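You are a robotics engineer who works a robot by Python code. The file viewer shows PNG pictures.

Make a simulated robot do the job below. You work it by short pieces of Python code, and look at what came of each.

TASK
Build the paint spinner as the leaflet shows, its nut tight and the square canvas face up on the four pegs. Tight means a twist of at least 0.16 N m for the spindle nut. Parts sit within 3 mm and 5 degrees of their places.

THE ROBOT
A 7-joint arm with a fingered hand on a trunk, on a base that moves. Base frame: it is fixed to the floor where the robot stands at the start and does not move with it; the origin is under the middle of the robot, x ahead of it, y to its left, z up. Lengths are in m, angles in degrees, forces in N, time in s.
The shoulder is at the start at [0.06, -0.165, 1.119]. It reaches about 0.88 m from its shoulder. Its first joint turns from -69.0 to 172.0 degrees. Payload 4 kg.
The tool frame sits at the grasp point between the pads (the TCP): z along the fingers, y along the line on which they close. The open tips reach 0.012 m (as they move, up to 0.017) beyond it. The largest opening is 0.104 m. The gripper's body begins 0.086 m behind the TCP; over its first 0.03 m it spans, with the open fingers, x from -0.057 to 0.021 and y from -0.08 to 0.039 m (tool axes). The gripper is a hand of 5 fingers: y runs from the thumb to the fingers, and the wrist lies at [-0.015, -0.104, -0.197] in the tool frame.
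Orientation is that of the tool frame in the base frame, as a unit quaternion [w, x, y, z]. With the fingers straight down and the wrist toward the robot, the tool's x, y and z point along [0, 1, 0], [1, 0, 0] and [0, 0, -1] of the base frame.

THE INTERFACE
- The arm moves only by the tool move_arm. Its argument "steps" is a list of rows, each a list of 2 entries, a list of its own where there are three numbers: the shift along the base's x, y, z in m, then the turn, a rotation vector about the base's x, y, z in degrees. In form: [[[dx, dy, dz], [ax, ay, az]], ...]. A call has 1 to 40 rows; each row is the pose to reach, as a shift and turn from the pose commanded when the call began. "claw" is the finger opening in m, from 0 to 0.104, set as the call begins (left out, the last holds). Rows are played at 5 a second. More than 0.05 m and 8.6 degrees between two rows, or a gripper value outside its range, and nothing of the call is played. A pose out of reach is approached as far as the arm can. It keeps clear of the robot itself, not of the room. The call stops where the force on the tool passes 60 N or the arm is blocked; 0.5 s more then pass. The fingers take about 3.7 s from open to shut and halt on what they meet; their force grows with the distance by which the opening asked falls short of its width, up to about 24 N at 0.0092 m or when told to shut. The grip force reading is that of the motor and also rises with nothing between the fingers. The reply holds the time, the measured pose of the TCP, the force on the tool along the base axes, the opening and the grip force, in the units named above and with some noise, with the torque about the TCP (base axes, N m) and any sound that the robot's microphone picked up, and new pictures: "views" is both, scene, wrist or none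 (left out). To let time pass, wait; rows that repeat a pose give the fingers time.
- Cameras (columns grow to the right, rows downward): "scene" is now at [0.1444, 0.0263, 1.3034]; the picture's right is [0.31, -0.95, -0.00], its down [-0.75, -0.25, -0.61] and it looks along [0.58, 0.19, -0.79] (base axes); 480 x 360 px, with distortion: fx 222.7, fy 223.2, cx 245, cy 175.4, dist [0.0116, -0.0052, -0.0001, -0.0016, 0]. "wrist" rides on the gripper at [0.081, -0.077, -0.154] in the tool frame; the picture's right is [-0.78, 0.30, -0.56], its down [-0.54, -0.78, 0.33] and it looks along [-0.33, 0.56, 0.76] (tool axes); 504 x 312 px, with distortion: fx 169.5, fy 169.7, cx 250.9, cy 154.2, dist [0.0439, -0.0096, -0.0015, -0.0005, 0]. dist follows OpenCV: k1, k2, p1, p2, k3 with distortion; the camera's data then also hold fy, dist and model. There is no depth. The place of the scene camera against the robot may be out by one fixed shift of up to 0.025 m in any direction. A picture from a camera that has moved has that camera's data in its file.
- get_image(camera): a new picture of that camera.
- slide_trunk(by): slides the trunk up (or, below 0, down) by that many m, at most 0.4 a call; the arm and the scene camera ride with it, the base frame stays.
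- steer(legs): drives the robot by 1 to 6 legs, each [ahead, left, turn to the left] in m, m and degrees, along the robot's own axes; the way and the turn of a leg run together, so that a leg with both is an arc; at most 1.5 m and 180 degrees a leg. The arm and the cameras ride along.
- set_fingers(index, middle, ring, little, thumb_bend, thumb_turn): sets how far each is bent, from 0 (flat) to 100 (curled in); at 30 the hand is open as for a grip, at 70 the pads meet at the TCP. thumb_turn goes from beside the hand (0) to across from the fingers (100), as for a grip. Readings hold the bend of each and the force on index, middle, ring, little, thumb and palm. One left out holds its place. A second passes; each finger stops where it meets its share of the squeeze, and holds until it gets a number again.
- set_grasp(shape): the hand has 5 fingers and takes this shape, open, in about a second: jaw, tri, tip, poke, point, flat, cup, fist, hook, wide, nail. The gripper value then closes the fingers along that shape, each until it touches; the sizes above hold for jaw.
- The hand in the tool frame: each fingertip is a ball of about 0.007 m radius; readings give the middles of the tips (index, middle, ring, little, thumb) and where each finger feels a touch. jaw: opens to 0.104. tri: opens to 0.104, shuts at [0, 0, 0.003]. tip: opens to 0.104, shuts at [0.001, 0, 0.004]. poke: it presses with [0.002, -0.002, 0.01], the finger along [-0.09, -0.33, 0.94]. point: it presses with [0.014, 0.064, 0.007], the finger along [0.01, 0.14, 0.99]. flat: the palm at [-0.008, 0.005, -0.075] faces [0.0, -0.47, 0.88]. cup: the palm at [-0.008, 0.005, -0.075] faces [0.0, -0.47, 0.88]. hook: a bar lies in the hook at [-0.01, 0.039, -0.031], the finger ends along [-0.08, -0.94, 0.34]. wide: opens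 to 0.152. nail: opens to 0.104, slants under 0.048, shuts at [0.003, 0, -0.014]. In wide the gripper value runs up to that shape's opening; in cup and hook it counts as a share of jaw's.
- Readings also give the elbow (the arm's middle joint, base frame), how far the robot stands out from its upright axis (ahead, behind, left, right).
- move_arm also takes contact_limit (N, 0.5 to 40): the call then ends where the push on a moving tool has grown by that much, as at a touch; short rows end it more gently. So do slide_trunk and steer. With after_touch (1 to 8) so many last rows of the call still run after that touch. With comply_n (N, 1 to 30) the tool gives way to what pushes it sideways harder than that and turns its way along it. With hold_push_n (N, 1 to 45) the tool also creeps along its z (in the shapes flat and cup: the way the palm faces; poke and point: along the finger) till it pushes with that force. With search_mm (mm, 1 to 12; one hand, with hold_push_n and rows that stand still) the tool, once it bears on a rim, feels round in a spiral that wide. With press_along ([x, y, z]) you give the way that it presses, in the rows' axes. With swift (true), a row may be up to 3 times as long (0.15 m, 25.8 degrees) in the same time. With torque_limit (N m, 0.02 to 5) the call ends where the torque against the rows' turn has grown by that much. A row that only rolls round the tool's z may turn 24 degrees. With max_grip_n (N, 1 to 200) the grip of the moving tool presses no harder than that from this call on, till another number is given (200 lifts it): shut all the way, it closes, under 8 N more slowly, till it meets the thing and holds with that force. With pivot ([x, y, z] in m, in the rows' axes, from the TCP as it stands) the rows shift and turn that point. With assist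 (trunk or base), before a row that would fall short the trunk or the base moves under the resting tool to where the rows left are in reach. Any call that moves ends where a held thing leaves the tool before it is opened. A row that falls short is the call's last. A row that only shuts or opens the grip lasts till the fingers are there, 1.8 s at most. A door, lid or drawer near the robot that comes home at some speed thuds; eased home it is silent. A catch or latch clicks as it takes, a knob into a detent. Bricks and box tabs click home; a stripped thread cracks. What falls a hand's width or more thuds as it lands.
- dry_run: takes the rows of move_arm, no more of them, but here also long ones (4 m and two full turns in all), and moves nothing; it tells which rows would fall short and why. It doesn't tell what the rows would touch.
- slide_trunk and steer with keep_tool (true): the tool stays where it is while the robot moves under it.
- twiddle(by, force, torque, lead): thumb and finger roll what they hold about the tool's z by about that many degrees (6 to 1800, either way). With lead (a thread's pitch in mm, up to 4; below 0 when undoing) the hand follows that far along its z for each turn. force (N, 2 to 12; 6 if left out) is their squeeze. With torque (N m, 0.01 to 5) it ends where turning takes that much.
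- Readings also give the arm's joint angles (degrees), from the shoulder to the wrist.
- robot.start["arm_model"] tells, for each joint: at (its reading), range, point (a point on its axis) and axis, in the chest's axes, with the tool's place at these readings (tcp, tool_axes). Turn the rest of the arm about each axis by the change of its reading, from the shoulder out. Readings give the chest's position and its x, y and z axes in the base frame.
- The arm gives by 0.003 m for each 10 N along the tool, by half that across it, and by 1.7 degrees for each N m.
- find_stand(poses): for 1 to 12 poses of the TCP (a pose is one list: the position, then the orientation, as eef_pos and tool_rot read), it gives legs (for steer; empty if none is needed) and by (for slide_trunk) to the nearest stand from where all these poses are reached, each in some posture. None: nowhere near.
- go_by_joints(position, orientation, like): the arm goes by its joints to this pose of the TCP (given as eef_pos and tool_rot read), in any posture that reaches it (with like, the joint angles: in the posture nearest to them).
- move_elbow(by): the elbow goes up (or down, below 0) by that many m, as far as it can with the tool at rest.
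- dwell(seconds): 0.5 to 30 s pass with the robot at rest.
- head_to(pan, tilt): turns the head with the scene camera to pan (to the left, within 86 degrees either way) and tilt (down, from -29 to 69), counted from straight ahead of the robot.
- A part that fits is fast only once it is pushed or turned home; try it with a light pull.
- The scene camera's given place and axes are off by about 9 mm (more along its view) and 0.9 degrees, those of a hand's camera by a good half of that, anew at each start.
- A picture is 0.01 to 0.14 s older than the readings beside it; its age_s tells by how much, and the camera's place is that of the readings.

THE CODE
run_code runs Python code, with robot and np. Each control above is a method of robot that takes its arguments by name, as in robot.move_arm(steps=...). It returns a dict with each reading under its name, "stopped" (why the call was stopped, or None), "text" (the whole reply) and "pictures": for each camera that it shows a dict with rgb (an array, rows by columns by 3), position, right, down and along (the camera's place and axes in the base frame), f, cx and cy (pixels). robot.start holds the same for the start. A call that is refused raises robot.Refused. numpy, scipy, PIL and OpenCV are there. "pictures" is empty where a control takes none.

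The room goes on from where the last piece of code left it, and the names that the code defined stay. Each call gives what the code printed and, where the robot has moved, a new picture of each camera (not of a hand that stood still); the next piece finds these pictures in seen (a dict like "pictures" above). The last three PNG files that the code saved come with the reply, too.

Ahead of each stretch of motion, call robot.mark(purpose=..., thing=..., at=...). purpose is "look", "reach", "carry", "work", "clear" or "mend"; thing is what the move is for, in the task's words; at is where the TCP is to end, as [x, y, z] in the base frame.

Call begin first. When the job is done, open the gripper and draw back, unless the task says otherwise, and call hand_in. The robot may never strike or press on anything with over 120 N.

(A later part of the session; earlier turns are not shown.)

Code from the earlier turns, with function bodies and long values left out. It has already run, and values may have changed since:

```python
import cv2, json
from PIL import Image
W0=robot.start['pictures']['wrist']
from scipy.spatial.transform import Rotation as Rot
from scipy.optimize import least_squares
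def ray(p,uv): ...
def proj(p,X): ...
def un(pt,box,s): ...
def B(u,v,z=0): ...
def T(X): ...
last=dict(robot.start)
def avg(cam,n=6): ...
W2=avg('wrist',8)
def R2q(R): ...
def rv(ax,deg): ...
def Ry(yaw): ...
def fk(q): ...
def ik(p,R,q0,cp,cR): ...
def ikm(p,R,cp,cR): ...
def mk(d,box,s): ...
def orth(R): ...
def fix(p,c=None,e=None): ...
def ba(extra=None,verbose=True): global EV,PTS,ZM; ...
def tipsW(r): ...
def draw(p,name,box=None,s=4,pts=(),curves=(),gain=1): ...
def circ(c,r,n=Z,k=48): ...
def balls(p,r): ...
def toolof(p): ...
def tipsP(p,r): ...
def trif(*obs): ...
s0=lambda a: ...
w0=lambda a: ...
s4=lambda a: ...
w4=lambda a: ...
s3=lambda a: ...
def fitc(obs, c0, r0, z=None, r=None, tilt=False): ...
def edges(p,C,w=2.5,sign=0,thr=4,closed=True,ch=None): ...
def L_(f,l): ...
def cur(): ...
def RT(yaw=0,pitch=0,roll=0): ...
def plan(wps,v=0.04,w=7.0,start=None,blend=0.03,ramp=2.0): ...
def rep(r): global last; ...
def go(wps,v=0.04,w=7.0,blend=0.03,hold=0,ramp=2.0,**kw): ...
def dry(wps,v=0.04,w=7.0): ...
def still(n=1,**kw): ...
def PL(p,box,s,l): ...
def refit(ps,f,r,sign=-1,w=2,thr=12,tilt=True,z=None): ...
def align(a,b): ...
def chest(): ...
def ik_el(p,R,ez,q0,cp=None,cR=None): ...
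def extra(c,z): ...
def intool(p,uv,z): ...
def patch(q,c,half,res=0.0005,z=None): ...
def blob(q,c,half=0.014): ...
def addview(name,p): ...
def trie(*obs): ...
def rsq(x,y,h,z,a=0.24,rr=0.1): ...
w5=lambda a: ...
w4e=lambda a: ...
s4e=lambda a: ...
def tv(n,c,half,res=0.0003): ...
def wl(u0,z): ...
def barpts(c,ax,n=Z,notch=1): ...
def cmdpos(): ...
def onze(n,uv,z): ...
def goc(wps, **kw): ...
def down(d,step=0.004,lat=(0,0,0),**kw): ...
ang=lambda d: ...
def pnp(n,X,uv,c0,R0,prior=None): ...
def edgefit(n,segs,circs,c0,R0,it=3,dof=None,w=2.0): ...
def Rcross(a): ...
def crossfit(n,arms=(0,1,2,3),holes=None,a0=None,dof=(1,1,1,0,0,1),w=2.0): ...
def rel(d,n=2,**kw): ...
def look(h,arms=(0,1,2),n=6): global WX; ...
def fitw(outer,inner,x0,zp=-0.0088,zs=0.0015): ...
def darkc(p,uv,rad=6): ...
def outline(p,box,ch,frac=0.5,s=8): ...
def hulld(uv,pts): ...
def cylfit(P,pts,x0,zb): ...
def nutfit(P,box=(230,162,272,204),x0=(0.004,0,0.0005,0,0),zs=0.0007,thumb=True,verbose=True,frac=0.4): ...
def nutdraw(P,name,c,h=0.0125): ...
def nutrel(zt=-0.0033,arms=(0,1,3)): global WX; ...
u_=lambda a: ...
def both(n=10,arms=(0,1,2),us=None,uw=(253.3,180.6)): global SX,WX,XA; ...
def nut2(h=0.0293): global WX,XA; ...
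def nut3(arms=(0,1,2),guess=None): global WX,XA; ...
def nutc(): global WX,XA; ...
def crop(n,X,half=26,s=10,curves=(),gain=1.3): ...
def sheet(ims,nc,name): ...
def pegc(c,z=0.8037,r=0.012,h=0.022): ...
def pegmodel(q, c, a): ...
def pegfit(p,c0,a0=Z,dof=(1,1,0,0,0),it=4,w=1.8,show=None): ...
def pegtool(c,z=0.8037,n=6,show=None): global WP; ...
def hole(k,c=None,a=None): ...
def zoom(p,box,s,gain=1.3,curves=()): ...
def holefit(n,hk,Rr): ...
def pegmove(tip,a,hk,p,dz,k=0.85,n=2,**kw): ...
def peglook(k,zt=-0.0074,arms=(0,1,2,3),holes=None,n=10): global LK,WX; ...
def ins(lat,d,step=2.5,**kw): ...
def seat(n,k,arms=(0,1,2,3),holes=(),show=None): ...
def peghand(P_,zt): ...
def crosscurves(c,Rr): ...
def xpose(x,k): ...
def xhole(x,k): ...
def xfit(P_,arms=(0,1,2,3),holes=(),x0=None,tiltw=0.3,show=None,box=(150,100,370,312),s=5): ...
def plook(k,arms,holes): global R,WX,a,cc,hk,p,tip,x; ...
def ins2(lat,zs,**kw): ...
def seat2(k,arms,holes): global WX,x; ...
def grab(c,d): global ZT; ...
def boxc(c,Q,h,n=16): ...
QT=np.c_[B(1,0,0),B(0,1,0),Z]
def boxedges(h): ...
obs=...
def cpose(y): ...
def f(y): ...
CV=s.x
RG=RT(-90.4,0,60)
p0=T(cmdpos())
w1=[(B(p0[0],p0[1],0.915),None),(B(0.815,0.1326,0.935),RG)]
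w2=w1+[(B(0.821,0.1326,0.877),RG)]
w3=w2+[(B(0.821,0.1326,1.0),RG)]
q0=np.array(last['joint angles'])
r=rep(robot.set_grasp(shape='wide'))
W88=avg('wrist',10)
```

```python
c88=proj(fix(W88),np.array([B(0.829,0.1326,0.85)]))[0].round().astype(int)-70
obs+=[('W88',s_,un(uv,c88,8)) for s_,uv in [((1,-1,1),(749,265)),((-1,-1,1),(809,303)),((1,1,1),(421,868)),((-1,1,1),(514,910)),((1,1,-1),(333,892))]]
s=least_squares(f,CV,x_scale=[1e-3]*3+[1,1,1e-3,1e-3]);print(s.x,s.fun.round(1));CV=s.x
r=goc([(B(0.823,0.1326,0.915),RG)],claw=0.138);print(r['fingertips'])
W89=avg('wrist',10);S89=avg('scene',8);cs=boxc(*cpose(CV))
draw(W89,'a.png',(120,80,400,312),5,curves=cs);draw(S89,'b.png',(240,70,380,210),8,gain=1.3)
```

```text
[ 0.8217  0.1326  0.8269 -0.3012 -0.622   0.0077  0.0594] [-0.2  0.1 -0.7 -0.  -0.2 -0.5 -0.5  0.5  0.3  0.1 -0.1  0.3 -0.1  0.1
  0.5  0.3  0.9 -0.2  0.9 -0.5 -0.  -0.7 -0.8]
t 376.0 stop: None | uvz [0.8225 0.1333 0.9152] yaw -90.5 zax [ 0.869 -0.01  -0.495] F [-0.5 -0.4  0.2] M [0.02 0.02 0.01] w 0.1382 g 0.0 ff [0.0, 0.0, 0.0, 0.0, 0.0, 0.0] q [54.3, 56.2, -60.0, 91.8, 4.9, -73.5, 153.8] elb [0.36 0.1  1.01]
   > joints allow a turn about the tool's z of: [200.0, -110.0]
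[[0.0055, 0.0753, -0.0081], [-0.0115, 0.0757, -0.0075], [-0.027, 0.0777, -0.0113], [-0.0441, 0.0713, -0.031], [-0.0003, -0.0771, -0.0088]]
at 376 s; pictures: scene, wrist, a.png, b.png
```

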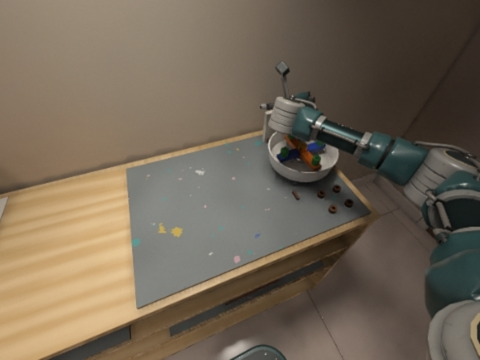

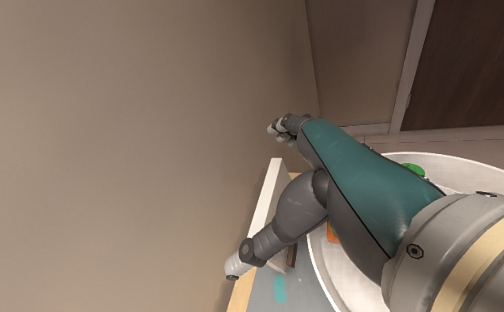

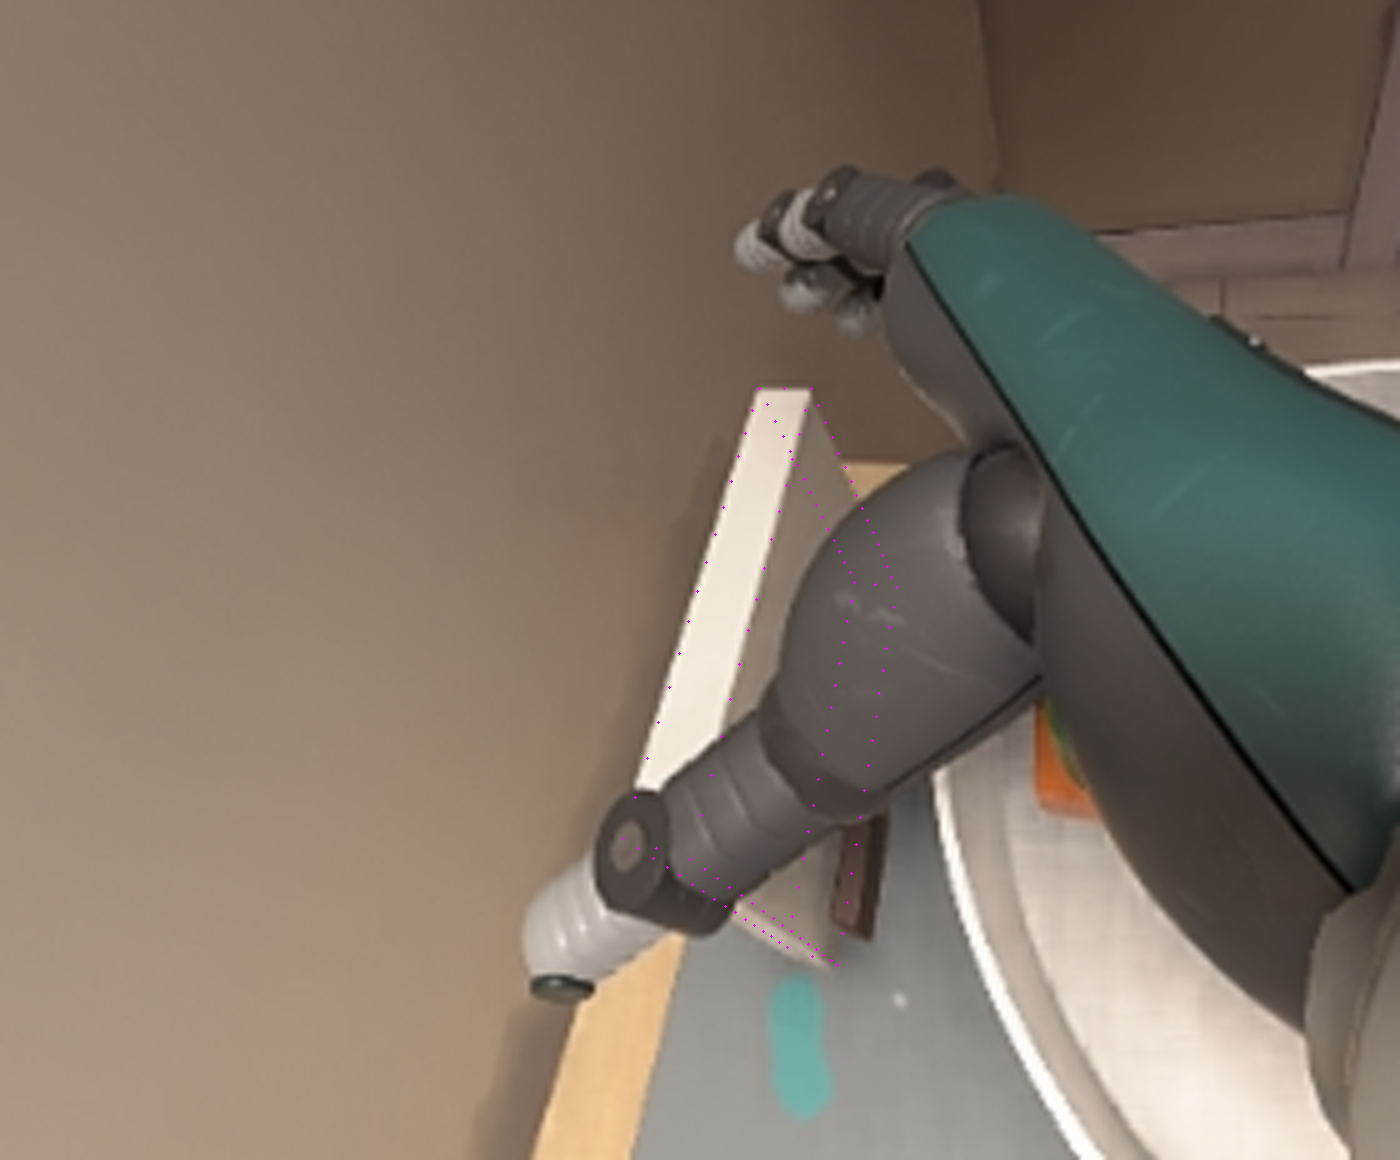

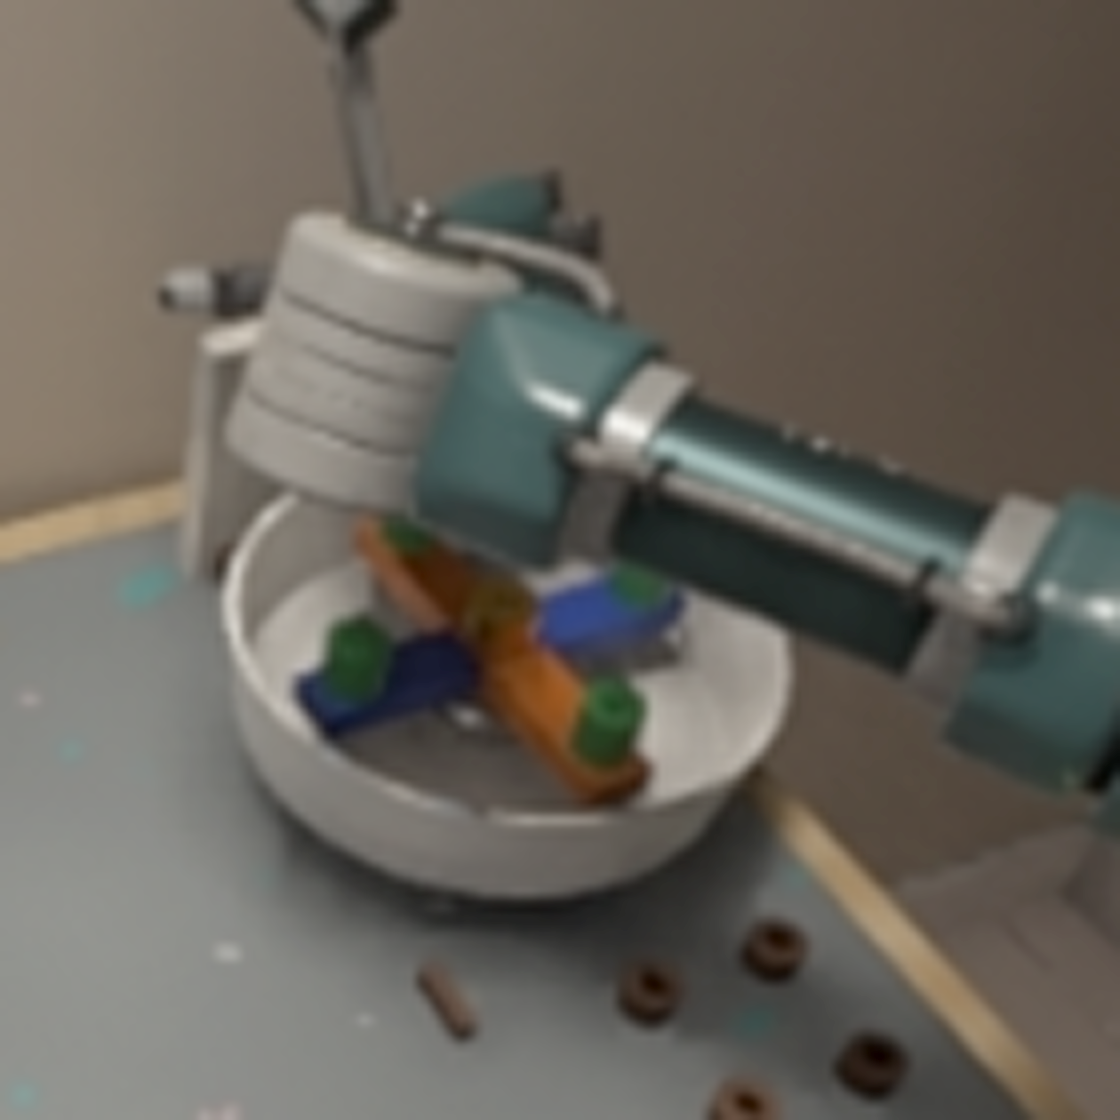

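```python
d=np.array([0.8252,0.1324,0.8745])-T(cmdpos());print(d)
r=rep(robot.move_arm(steps=[[B(d[0],d[1],d[2]*f).tolist(),[0,0,0]] for f in np.linspace(0.2,1,7)],contact_limit=2.5))
W90=avg('wrist',10);p,R=toolof(W90);print(T(p),[T(p+R@t) for t in np.array(r['fingertips'])])
draw(W90,'a.png',(180,80,400,312),5,curves=cs,pts=[p+np.array(r['fingertips'])@R.T])
```

```text
[ 0.0023  0.0002 -0.0404]
t 378.1 stop: None | uvz [0.8229 0.1315 0.8743] yaw -90.6 zax [ 0.868 -0.012 -0.497] F [-0.   0.5  0.5] M [ 0.02 -0.03 -0.02] w 0.1382 g 0.0 ff [0.0, 0.1, 0.0, 0.1, 0.1, 0.0] q [50.5, 54.5, -60.4, 88.5, 1.1, -70.5, 157.3] elb [0.35 0.1  1.  ]
   > joints allow a turn about the tool's z of: [200.0, -120.0]
[0.824  0.1304 0.8738] [array([0.8189, 0.0552, 0.8828]), array([0.811 , 0.0548, 0.8678]), array([0.8   , 0.0529, 0.8562]), array([0.7744, 0.0595, 0.8511]), array([0.817 , 0.2076, 0.8776])]
at 378 s; pictures: scene, wrist, a.png
```

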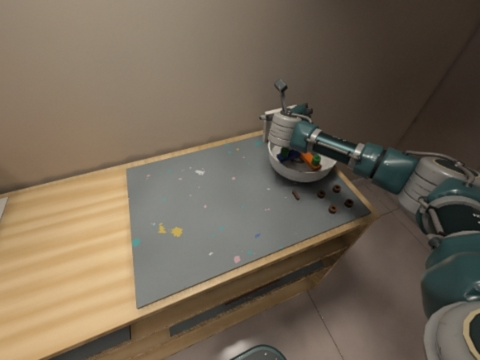

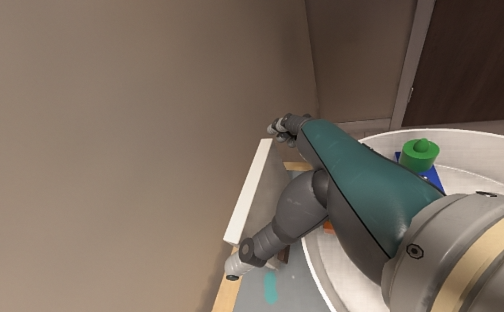

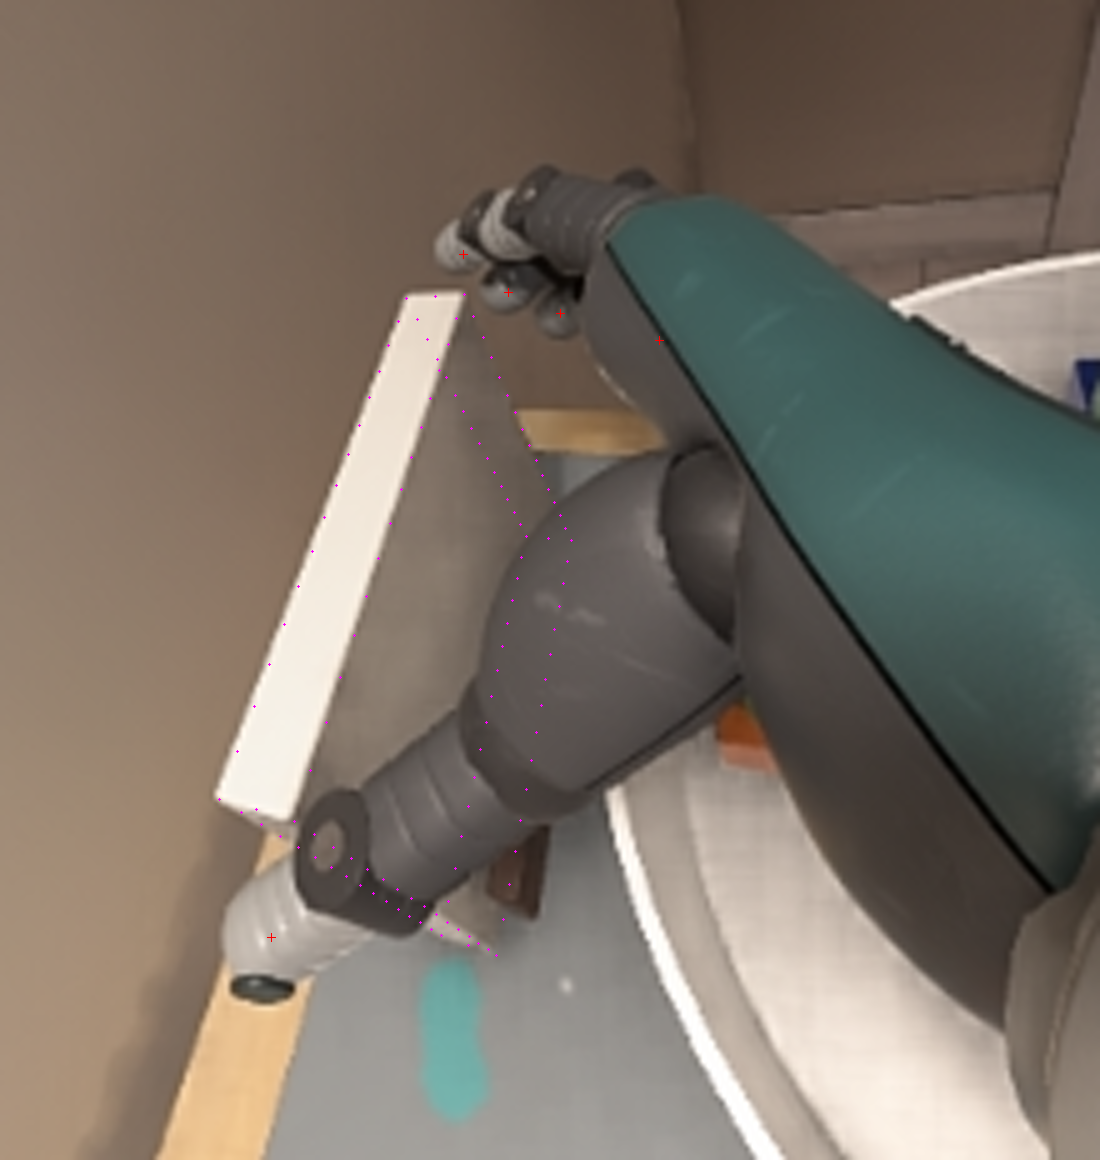

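```python
r=rep(robot.set_fingers(index=42,middle=42,thumb_bend=42));print(r['bend'],r['fingertips'])
W91=avg('wrist',10);p,R=toolof(W91);print(T(p),[T(p+R@t) for t in np.array(r['fingertips'])])
draw(W91,'a.png',(180,80,400,312),5,curves=cs,pts=[p+np.array(r['fingertips'])@R.T])
```

```text
t 379.3 stop: None | uvz [0.8232 0.1313 0.8748] yaw -90.6 zax [ 0.868 -0.012 -0.497] F [-1.1 -0.5 -0.2] M [-0.01 -0.   -0.03] w 0.0946 g 0.5 ff [0.8, 0.1, 0.1, 0.0, 0.0, 0.0] q [50.5, 54.5, -60.4, 88.5, 1.1, -70.5, 157.2] elb [0.36 0.1  0.99]
   > mean force: [0.05, -0.07, 0.19]
   > touch: [[0.0065, 0.0465, 0.001], -, -, -, -]
[37.0, 35.0, 18.0, 9.0, 14.0, 100.0] [[0.0063, 0.0519, 0.0015], [-0.0111, 0.0531, 0.0012], [-0.027, 0.0777, -0.0113], [-0.0441, 0.0713, -0.031], [-0.0173, -0.0545, -0.0009]]
[0.8237 0.1314 0.8753] [array([0.8274, 0.0795, 0.8802]), array([0.8185, 0.0783, 0.8653]), array([0.7995, 0.0539, 0.8578]), array([0.774 , 0.0606, 0.8527]), array([0.815 , 0.186 , 0.8604])]
at 379 s; pictures: scene, wrist, a.png
```

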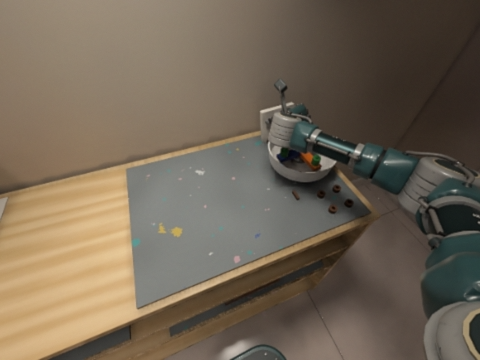

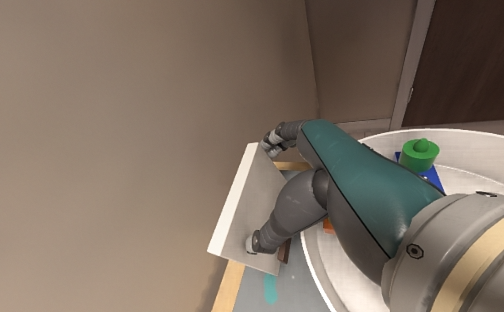

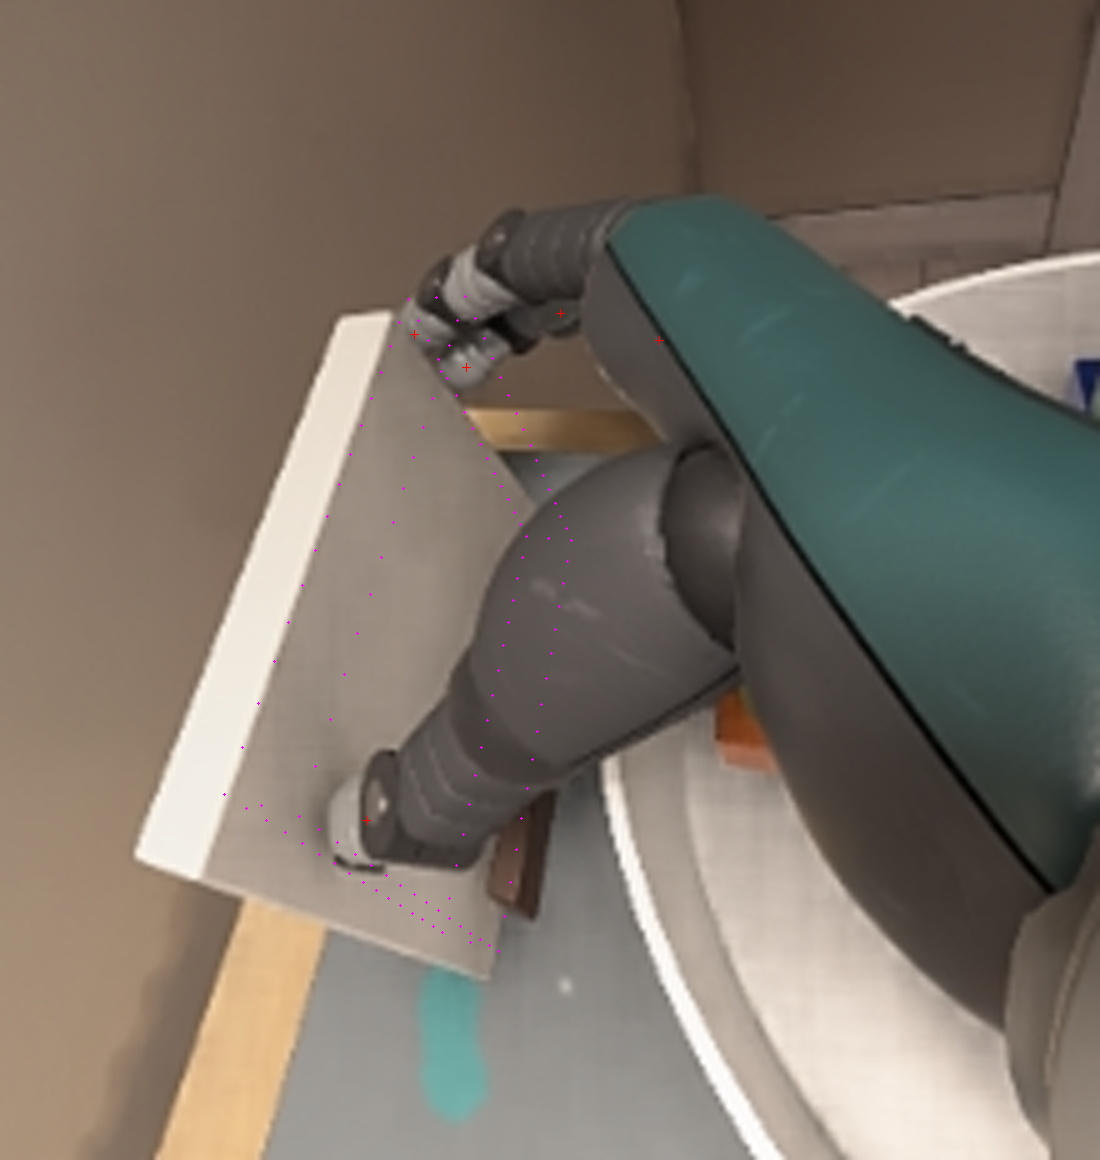

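```python
r=rep(robot.dwell(seconds=0.5));print(r['bend'],r['fingertips'])
W92=avg('wrist',12);S92=avg('scene',12)
draw(W92,'a.png',(190,100,340,300),6,gain=1.1);draw(S92,'b.png',(240,90,320,160),14,gain=1.3)
```

```text
t 379.9 stop: None | uvz [0.8216 0.1292 0.8748] yaw -90.7 zax [ 0.868 -0.014 -0.497] F [-0.7 -2.9  0.2] M [-0.1   0.02  0.01] w 0.0887 g 1.7 ff [0.1, 3.0, 0.0, 0.0, 0.6, 0.1] q [50.6, 54.5, -60.4, 88.5, 1.1, -70.6, 157.2] elb [0.35 0.1  0.99]
   > mean force: [-1.49, -2.62, 1.19]
   > touch: [-, [-0.0114, 0.0431, 0.0043], -, -, [-0.0156, -0.0565, 0.0082]]
[37.0, 38.0, 18.0, 9.0, 36.0, 100.0] [[0.006, 0.0506, 0.0031], [-0.0111, 0.0485, 0.0036], [-0.027, 0.0777, -0.0113], [-0.0441, 0.0713, -0.031], [-0.0166, -0.0513, 0.0001]]
at 380 s; pictures: scene, wrist, a.png, b.png
```

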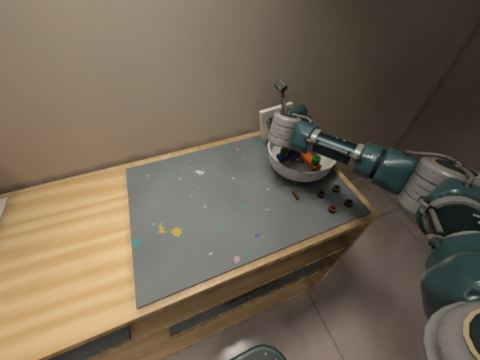

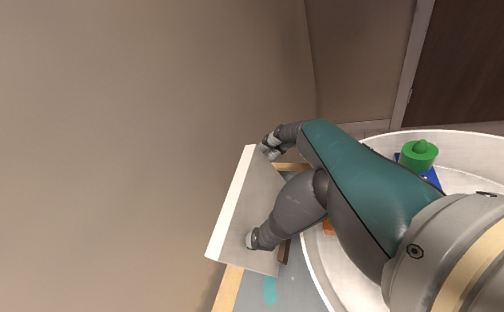

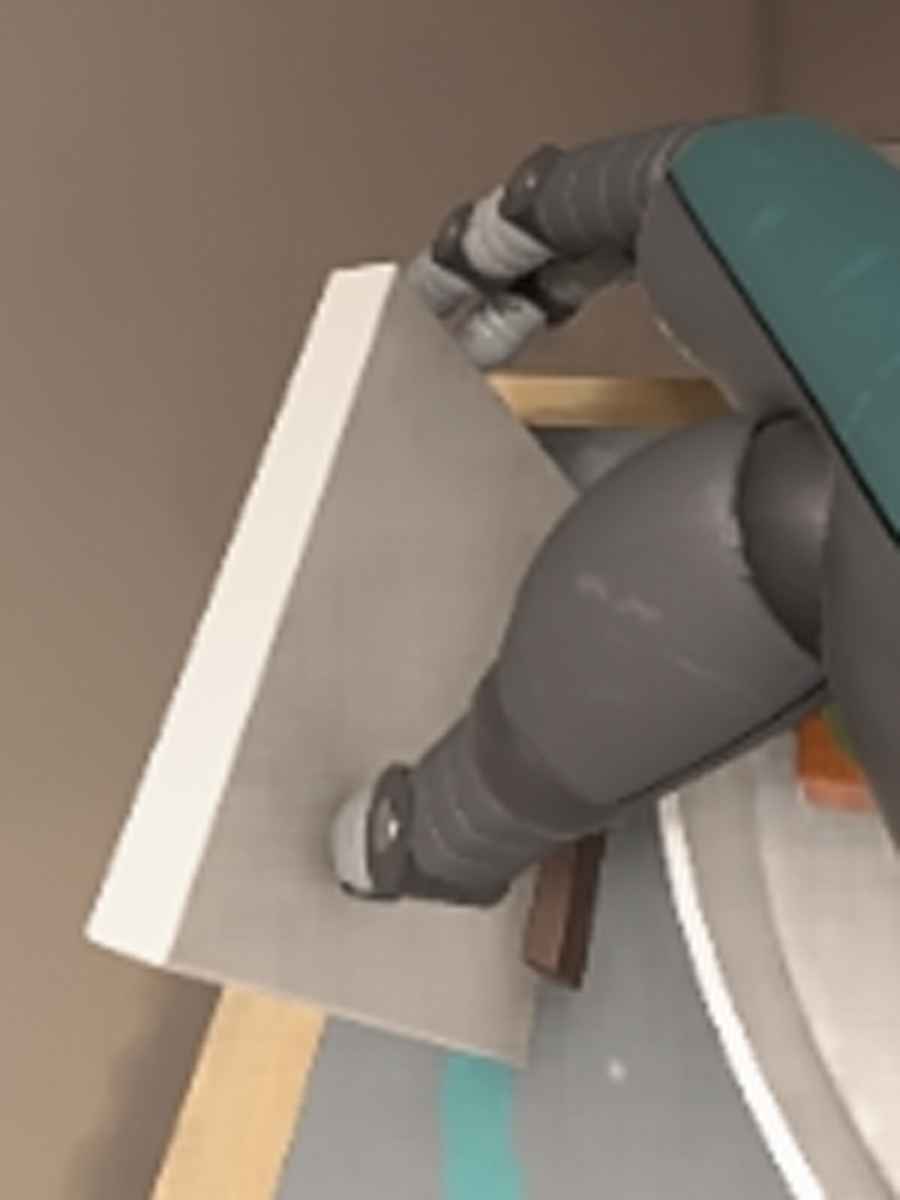

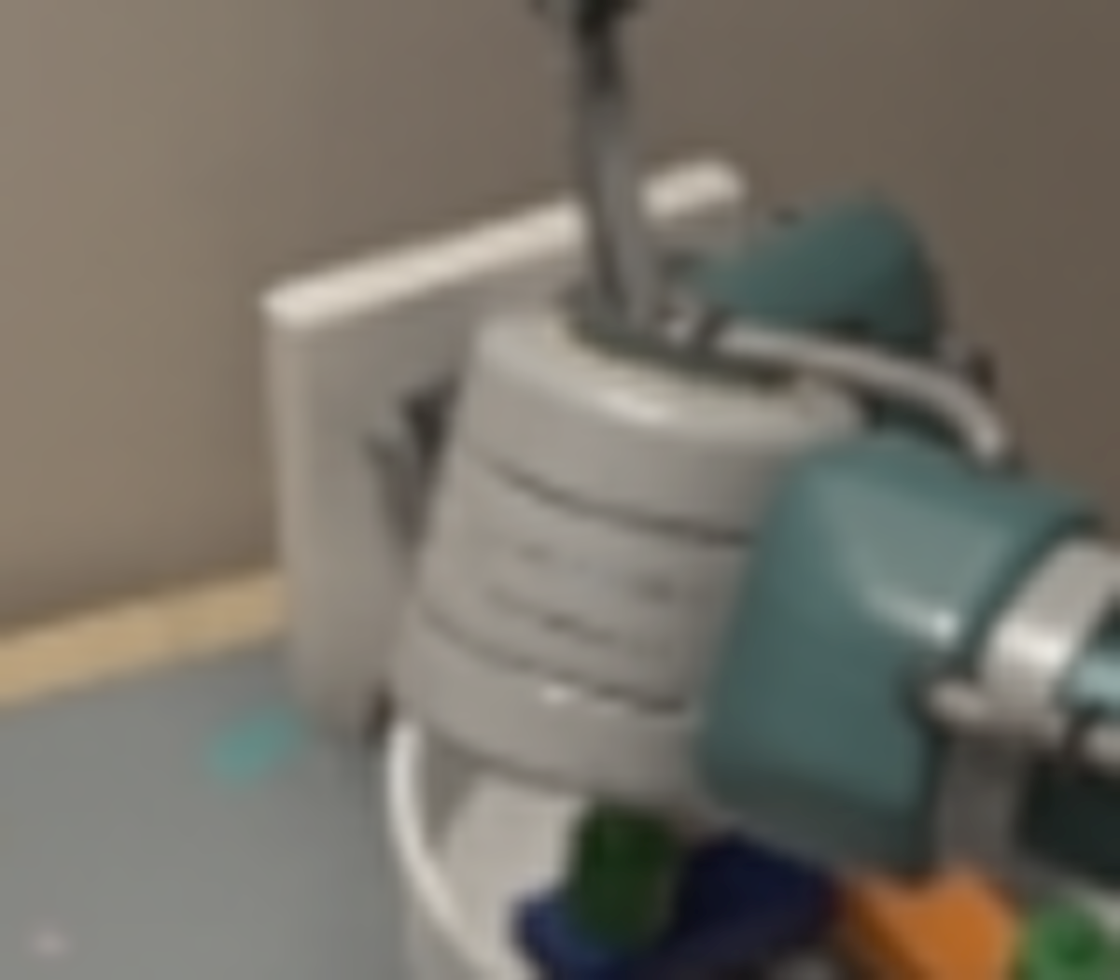

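```python
HC=np.array([0.0077,0.0597,0.0597])
def cfit(P_,pts,c0,Q0):
    q=fix(P_)
    def f(y): return np.concatenate([proj(q,np.array([c0+y[:3]+Rot.from_rotvec(y[3:]).as_matrix()@Q0@(HC*s_)]))[0]-uv for s_,uv in pts])
    s=least_squares(f,np.zeros(6),x_scale=0.001);return c0+s.x[:3],Rot.from_rotvec(s.x[3:]).as_matrix()@Q0,s.fun.round(1)
c0,Q0,_=cpose(CV)
cC,QC,e=cfit(W92,[(s_,un(uv,(190,100),6)) for s_,uv in [((1,-1,1),(331,270)),((-1,-1,1),(397,262)),((1,1,1),(85,934)),((-1,1,1),(165,966)),((-1,1,-1),(527,1066))]],c0,Q0)
print(T(cC),T(np.degrees(Rot.from_matrix(QC@QT.T).as_rotvec())),e)
import itertools
for s_ in itertools.product((-1,1),repeat=3): print(s_,T(cC+QC@(HC*s_)))
# front rail
print('rail',trie(('W78',un((443,670),(0,40),6)),('W90',un((521,901),(180,80),5))),onze('W78',un((459,702),(0,40),6),0.7683))
for z in (0.778,0.782,0.786): print(z,onze('W78',un((443,670),(0,40),6),z),onze('W78',un((415,636),(0,40),6),z),onze('W78',un((998,513),(0,40),6),z),onze('W88',un((320,826),c88,8),z),onze('W88',un((561,433),c88,8),z))
sheet([zoom(P_,(255,225,310,300),10) for P_ in (W90,W92)],2,'a.png')
```

```text
[0.8276 0.1426 0.8331] [-4.1963  6.2402 -0.6641] [ 0.2  0.  -0.2 -0.1  0.2  0.3 -0.2 -0.2 -0.1  0. ]
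(-1, -1, -1) [0.813  0.0789 0.7792]
(-1, -1, 1) [0.826  0.0875 0.8975]
(-1, 1, -1) [0.8139 0.198  0.7704]
(-1, 1, 1) [0.8269 0.2066 0.8888]
(1, -1, -1) [0.8283 0.0786 0.7775]
(1, -1, 1) [0.8413 0.0873 0.8959]
(1, 1, -1) [0.8292 0.1977 0.7687]
(1, 1, 1) [0.8423 0.2064 0.8871]
rail (array([0.8049, 0.1817, 0.788 ]), [array([-0.,  0.]), array([-0., -0.])]) [0.8058 0.1823 0.7683]
0.778 [0.8089 0.1817 0.778 ] [0.8164 0.1823 0.778 ] [0.8085 0.0794 0.778 ] [0.8399 0.1832 0.778 ] [0.8367 0.081  0.778 ]
0.782 [0.8073 0.1817 0.782 ] [0.8147 0.1823 0.782 ] [0.807 0.081 0.782] [0.8401 0.1835 0.782 ] [0.837  0.0825 0.782 ]
0.786 [0.8057 0.1817 0.786 ] [0.813  0.1823 0.786 ] [0.8054 0.0826 0.786 ] [0.8404 0.1839 0.786 ] [0.8373 0.084  0.786 ]
at 380 s; pictures: a.png
```

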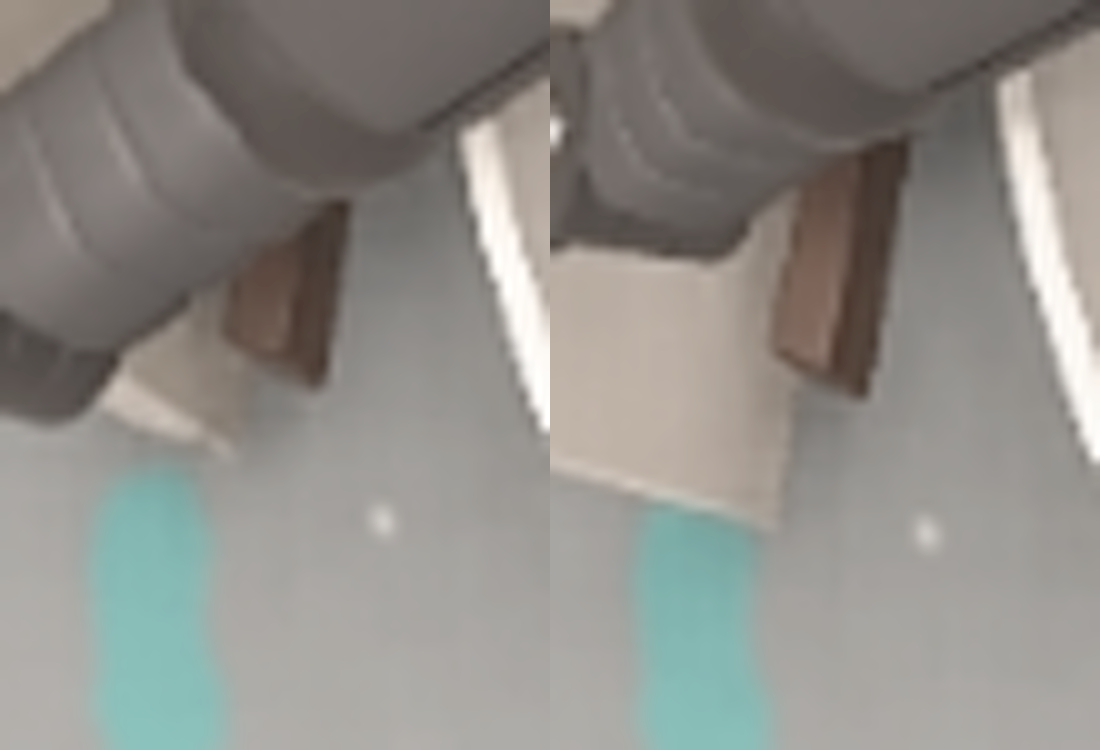

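```python
def onx(P_,uv,x):
    t,R=toolof(P_);q=fix(P_);o=R.T@(q['position']-t);d=R.T@ray(q,uv);return o+d*(x-o[0])/d[0]
print('thumb IP',onx(W90,un((326,850),(180,80),5),0.009),'index DIP',onx(W90,un((474,212),(180,80),5),0.0135),'PIP',onx(W90,un((530,193),(180,80),5),0.015))
Image.fromarray(zoom(W0,(210,100,340,270),6)).save('b.png')
robot.mark(purpose='mend',thing='square canvas',at=B(0.809,0.136,0.878).tolist())
r=rep(robot.set_fingers(index=21,middle=21))
r=rel((-16,3,4),4)
W93=avg('wrist',12);draw(W93,'a.png',(190,100,340,300),6,curves=cs)
```

```text
thumb IP [ 0.009  -0.0654 -0.0319] index DIP [ 0.0135  0.0752 -0.0213] PIP [ 0.015   0.0633 -0.045 ]
t 381.3 stop: None | uvz [0.8225 0.1317 0.8753] yaw -90.5 zax [ 0.867 -0.008 -0.498] F [-2.3 -0.1 -0.3] M [-0.    0.01  0.17] w 0.1063 g 2.0 ff [0.0, 0.0, 0.0, 0.1, 4.2, 0.1] q [50.5, 54.6, -60.2, 88.7, 1.7, -70.4, 157.0] elb [0.36 0.1  0.99]
   > mean force: [-3.5, 0.2, -0.11]
   > touch: [-, -, -, -, [-0.0083, -0.0584, 0.0088]]
t 382.7 stop: None | uvz [0.8078 0.1358 0.8776] yaw -90.7 zax [ 0.868 -0.01  -0.496] F [-0.3 -0.1  0.3] M [-0.03 -0.02  0.02] w 0.1145 g 0.0 ff [0.1, 0.0, 0.1, 0.0, 0.0, 0.1] q [49.9, 56.5, -61.0, 92.5, 1.7, -72.6, 158.8] elb [0.34 0.1  1.  ]
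   > joints allow a turn about the tool's z of: [200.0, -120.0]
at 383 s; pictures: scene, wrist, b.png, a.png
```

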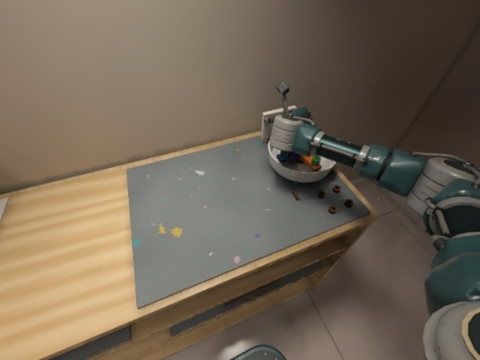

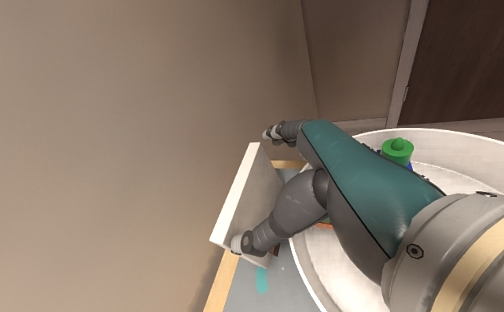

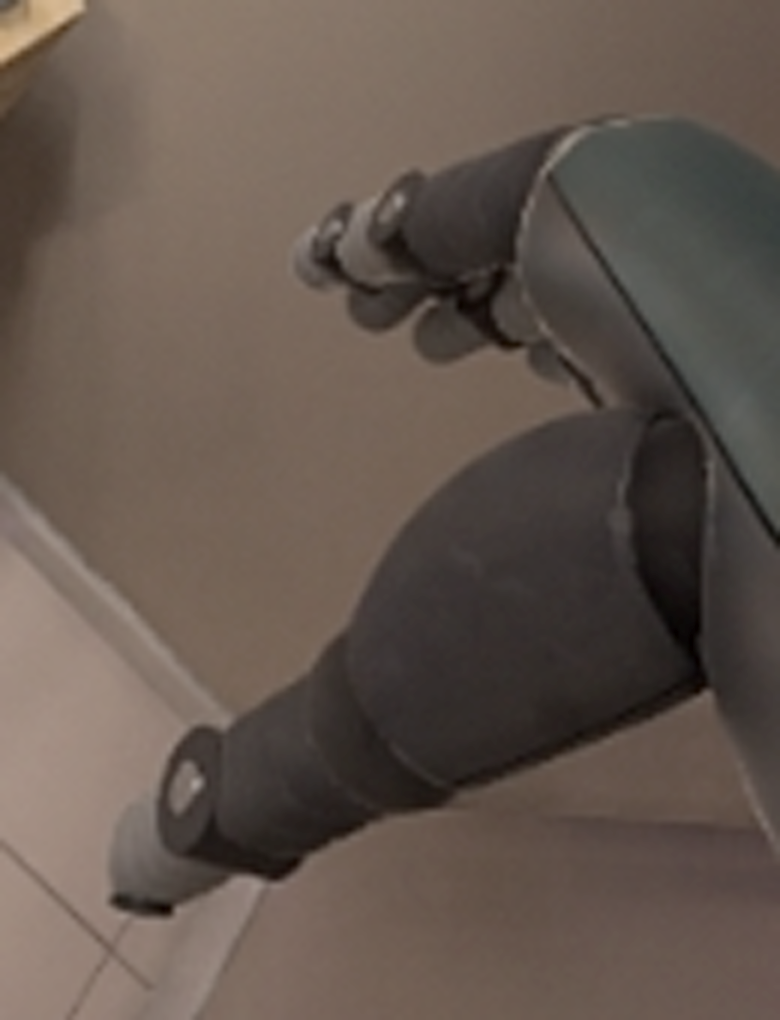

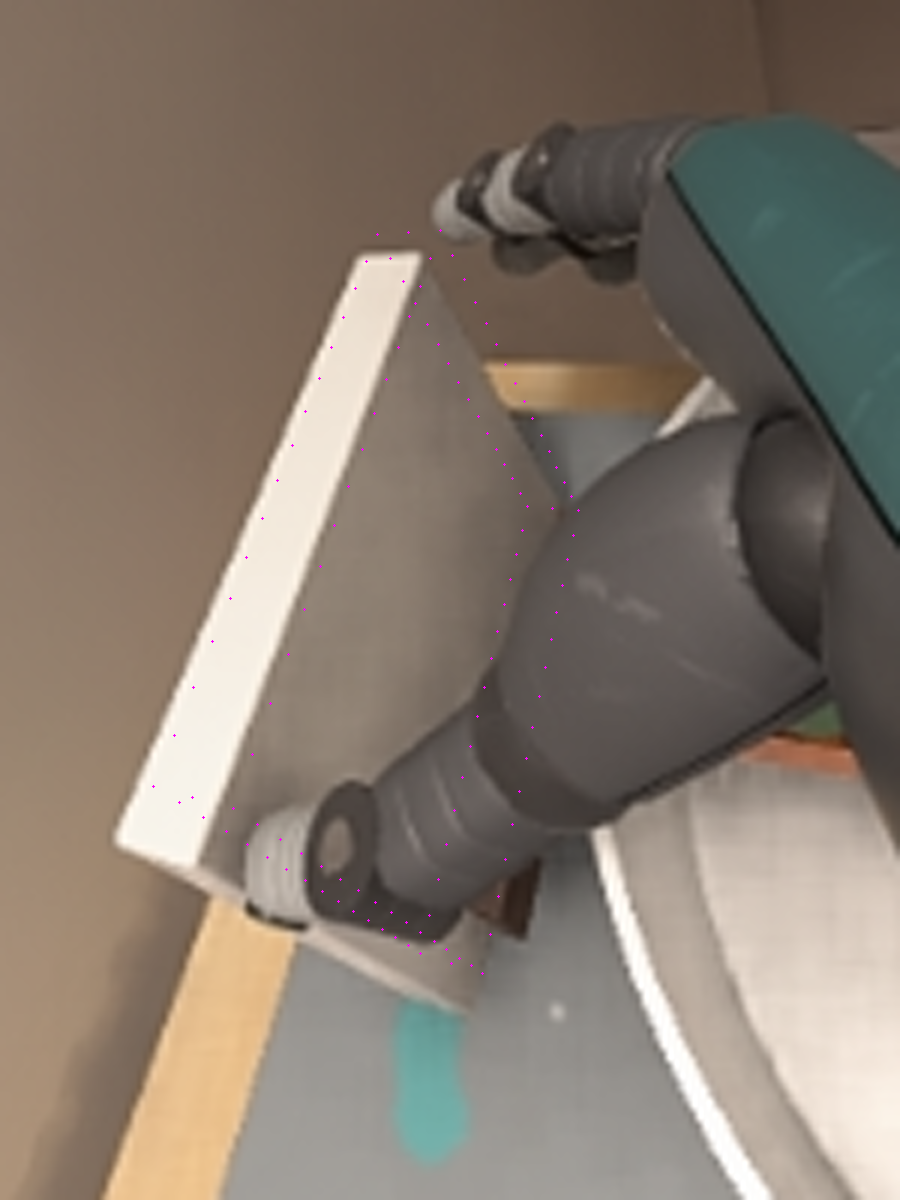

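```python
print(last['fingertips'])
print('jaw: thumb IP',onx(W0,un((188,787),(210,100),6),0.009),'index DIP',onx(W0,un((331,232),(210,100),6),0.0135),'PIP',onx(W0,un((396,208),(210,100),6),0.015))
r=still(1,claw=0.142);print(r['shape'],r['fingertips'])
W94=avg('wrist',12);draw(W94,'a.png',(190,100,340,300),6)
def cedge(P_,c,Q,it=(3,2,1.3,1.3),show=None,box=(190,100,340,300),s=6,dof=(1,1,1,1,1,1),mask=None,zprior=None):
    q=fix(P_);dof=np.array(dof,float);lum=P_['rgb'].astype(float).mean(2)
    for w in it:
        o=Q.T@(q['position']-c);M=[]
        for a,b,n1,n2 in boxedges(HC):
            if n1@(o-a)>0 or n2@(o-a)>0:
                C=np.linspace(a,b,max(7,int(np.linalg.norm(a-b)/0.003)))[1:-1];e=edges(P_,c+C@Q.T,w,0,4,closed=False)
                if len(e) and mask is not None: e=e[mask[e[:,1].round().astype(int),e[:,0].round().astype(int)]==0]
                if len(e): M.append((np.linspace(a,b,30),e))
        def f(x):
            x=x*dof;R2=Rot.from_rotvec(x[3:]).as_matrix()@Q;out=[]
            for C,e in M:
                uv=proj(q,c+x[:3]+C@R2.T);m=(uv[1:]+uv[:-1])/2;t=np.diff(uv,axis=0);t/=np.linalg.norm(t,axis=1)[:,None]
                i=np.linalg.norm(e[:,None]-m[None],axis=2).argmin(1);d=e-m[i];out.append(d[:,0]*t[i,1]-d[:,1]*t[i,0])
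            if zprior: out.append([(c[2]+x[2]-zprior)*200]*8)
            return np.concatenate(out)
        sol=least_squares(lambda x:np.r_[f(x),x*0.01],np.zeros(6),x_scale=[1e-3]*3+[1e-2]*3,loss='cauchy',f_scale=0.3);x=sol.x*dof
        c=c+x[:3];Q=Rot.from_rotvec(x[3:]).as_matrix()@Q
    if show:
        I=zoom(P_,box,s,gain=1.1,curves=boxc(c,Q,HC))
        for C,e in M:
            for uv in e: cv2.circle(I,tuple(int(round(b)) for b in (uv-box[:2]+.5)*s-.5),1,(0,90,255),-1)
        Image.fromarray(I).save(show)
    return c,Q,np.median(np.abs(sol.fun))
cC,QC,e=cfit(W93,[(s_,un(uv,(190,100),6)) for s_,uv in [((1,-1,1),(358,255)),((-1,-1,1),(422,252)),((1,1,1),(114,841)),((-1,1,1),(195,868)),((-1,1,-1),(475,1013))]],c0,Q0)
print(T(cC),T(np.degrees(Rot.from_matrix(QC@QT.T).as_rotvec())),e)
cC,QC,e=cedge(W94,cC,QC,show='b.png',zprior=0.828);print(T(cC),T(np.degrees(Rot.from_matrix(QC@QT.T).as_rotvec())),e,T(toolof(W94)[0]),T(cmdpos()))
```

```text
[[0.007, 0.0694, -0.0021], [-0.0114, 0.0735, 0.0013], [-0.027, 0.0777, -0.0113], [-0.0441, 0.0713, -0.031], [-0.0027, -0.06, -0.0012]]
jaw: thumb IP [ 0.009  -0.0525 -0.018 ] index DIP [ 0.0135  0.0533 -0.0114] PIP [ 0.015   0.045  -0.0351]
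t 383.5 stop: None | uvz [0.8081 0.1354 0.8778] yaw -90.8 zax [ 0.866 -0.012 -0.5  ] F [ 0.8 -0.6  0.3] M [ 0.02  0.01 -0.02] w 0.1423 g 0.1 ff [0.1, 0.1, 0.0, 0.0, 0.0, 0.1] q [49.9, 56.5, -61.0, 92.5, 1.8, -72.6, 158.7] elb [0.34 0.1  1.  ]
   > mean force: [0.14, 0.06, 0.03]
   > joints allow a turn about the tool's z of: [200.0, -120.0]
wide [[0.0059, 0.0778, -0.0099], [-0.0105, 0.0779, -0.0081], [-0.0269, 0.0773, -0.0119], [-0.0454, 0.0741, -0.0339], [0.0005, -0.0788, -0.0095]]
[0.822  0.1406 0.8284] [-0.5779  0.9065 -1.1539] [ 0.1  0.  -0.1 -0.1  0.2  0.2 -0.2 -0.1 -0.1  0. ]
[0.8226 0.1405 0.8288] [-0.7647 -1.7442 -1.3757] 0.18870645451760637 [0.8087 0.1358 0.8779] [0.8089 0.1354 0.8785]
at 384 s; pictures: scene, wrist, a.png, b.png
```

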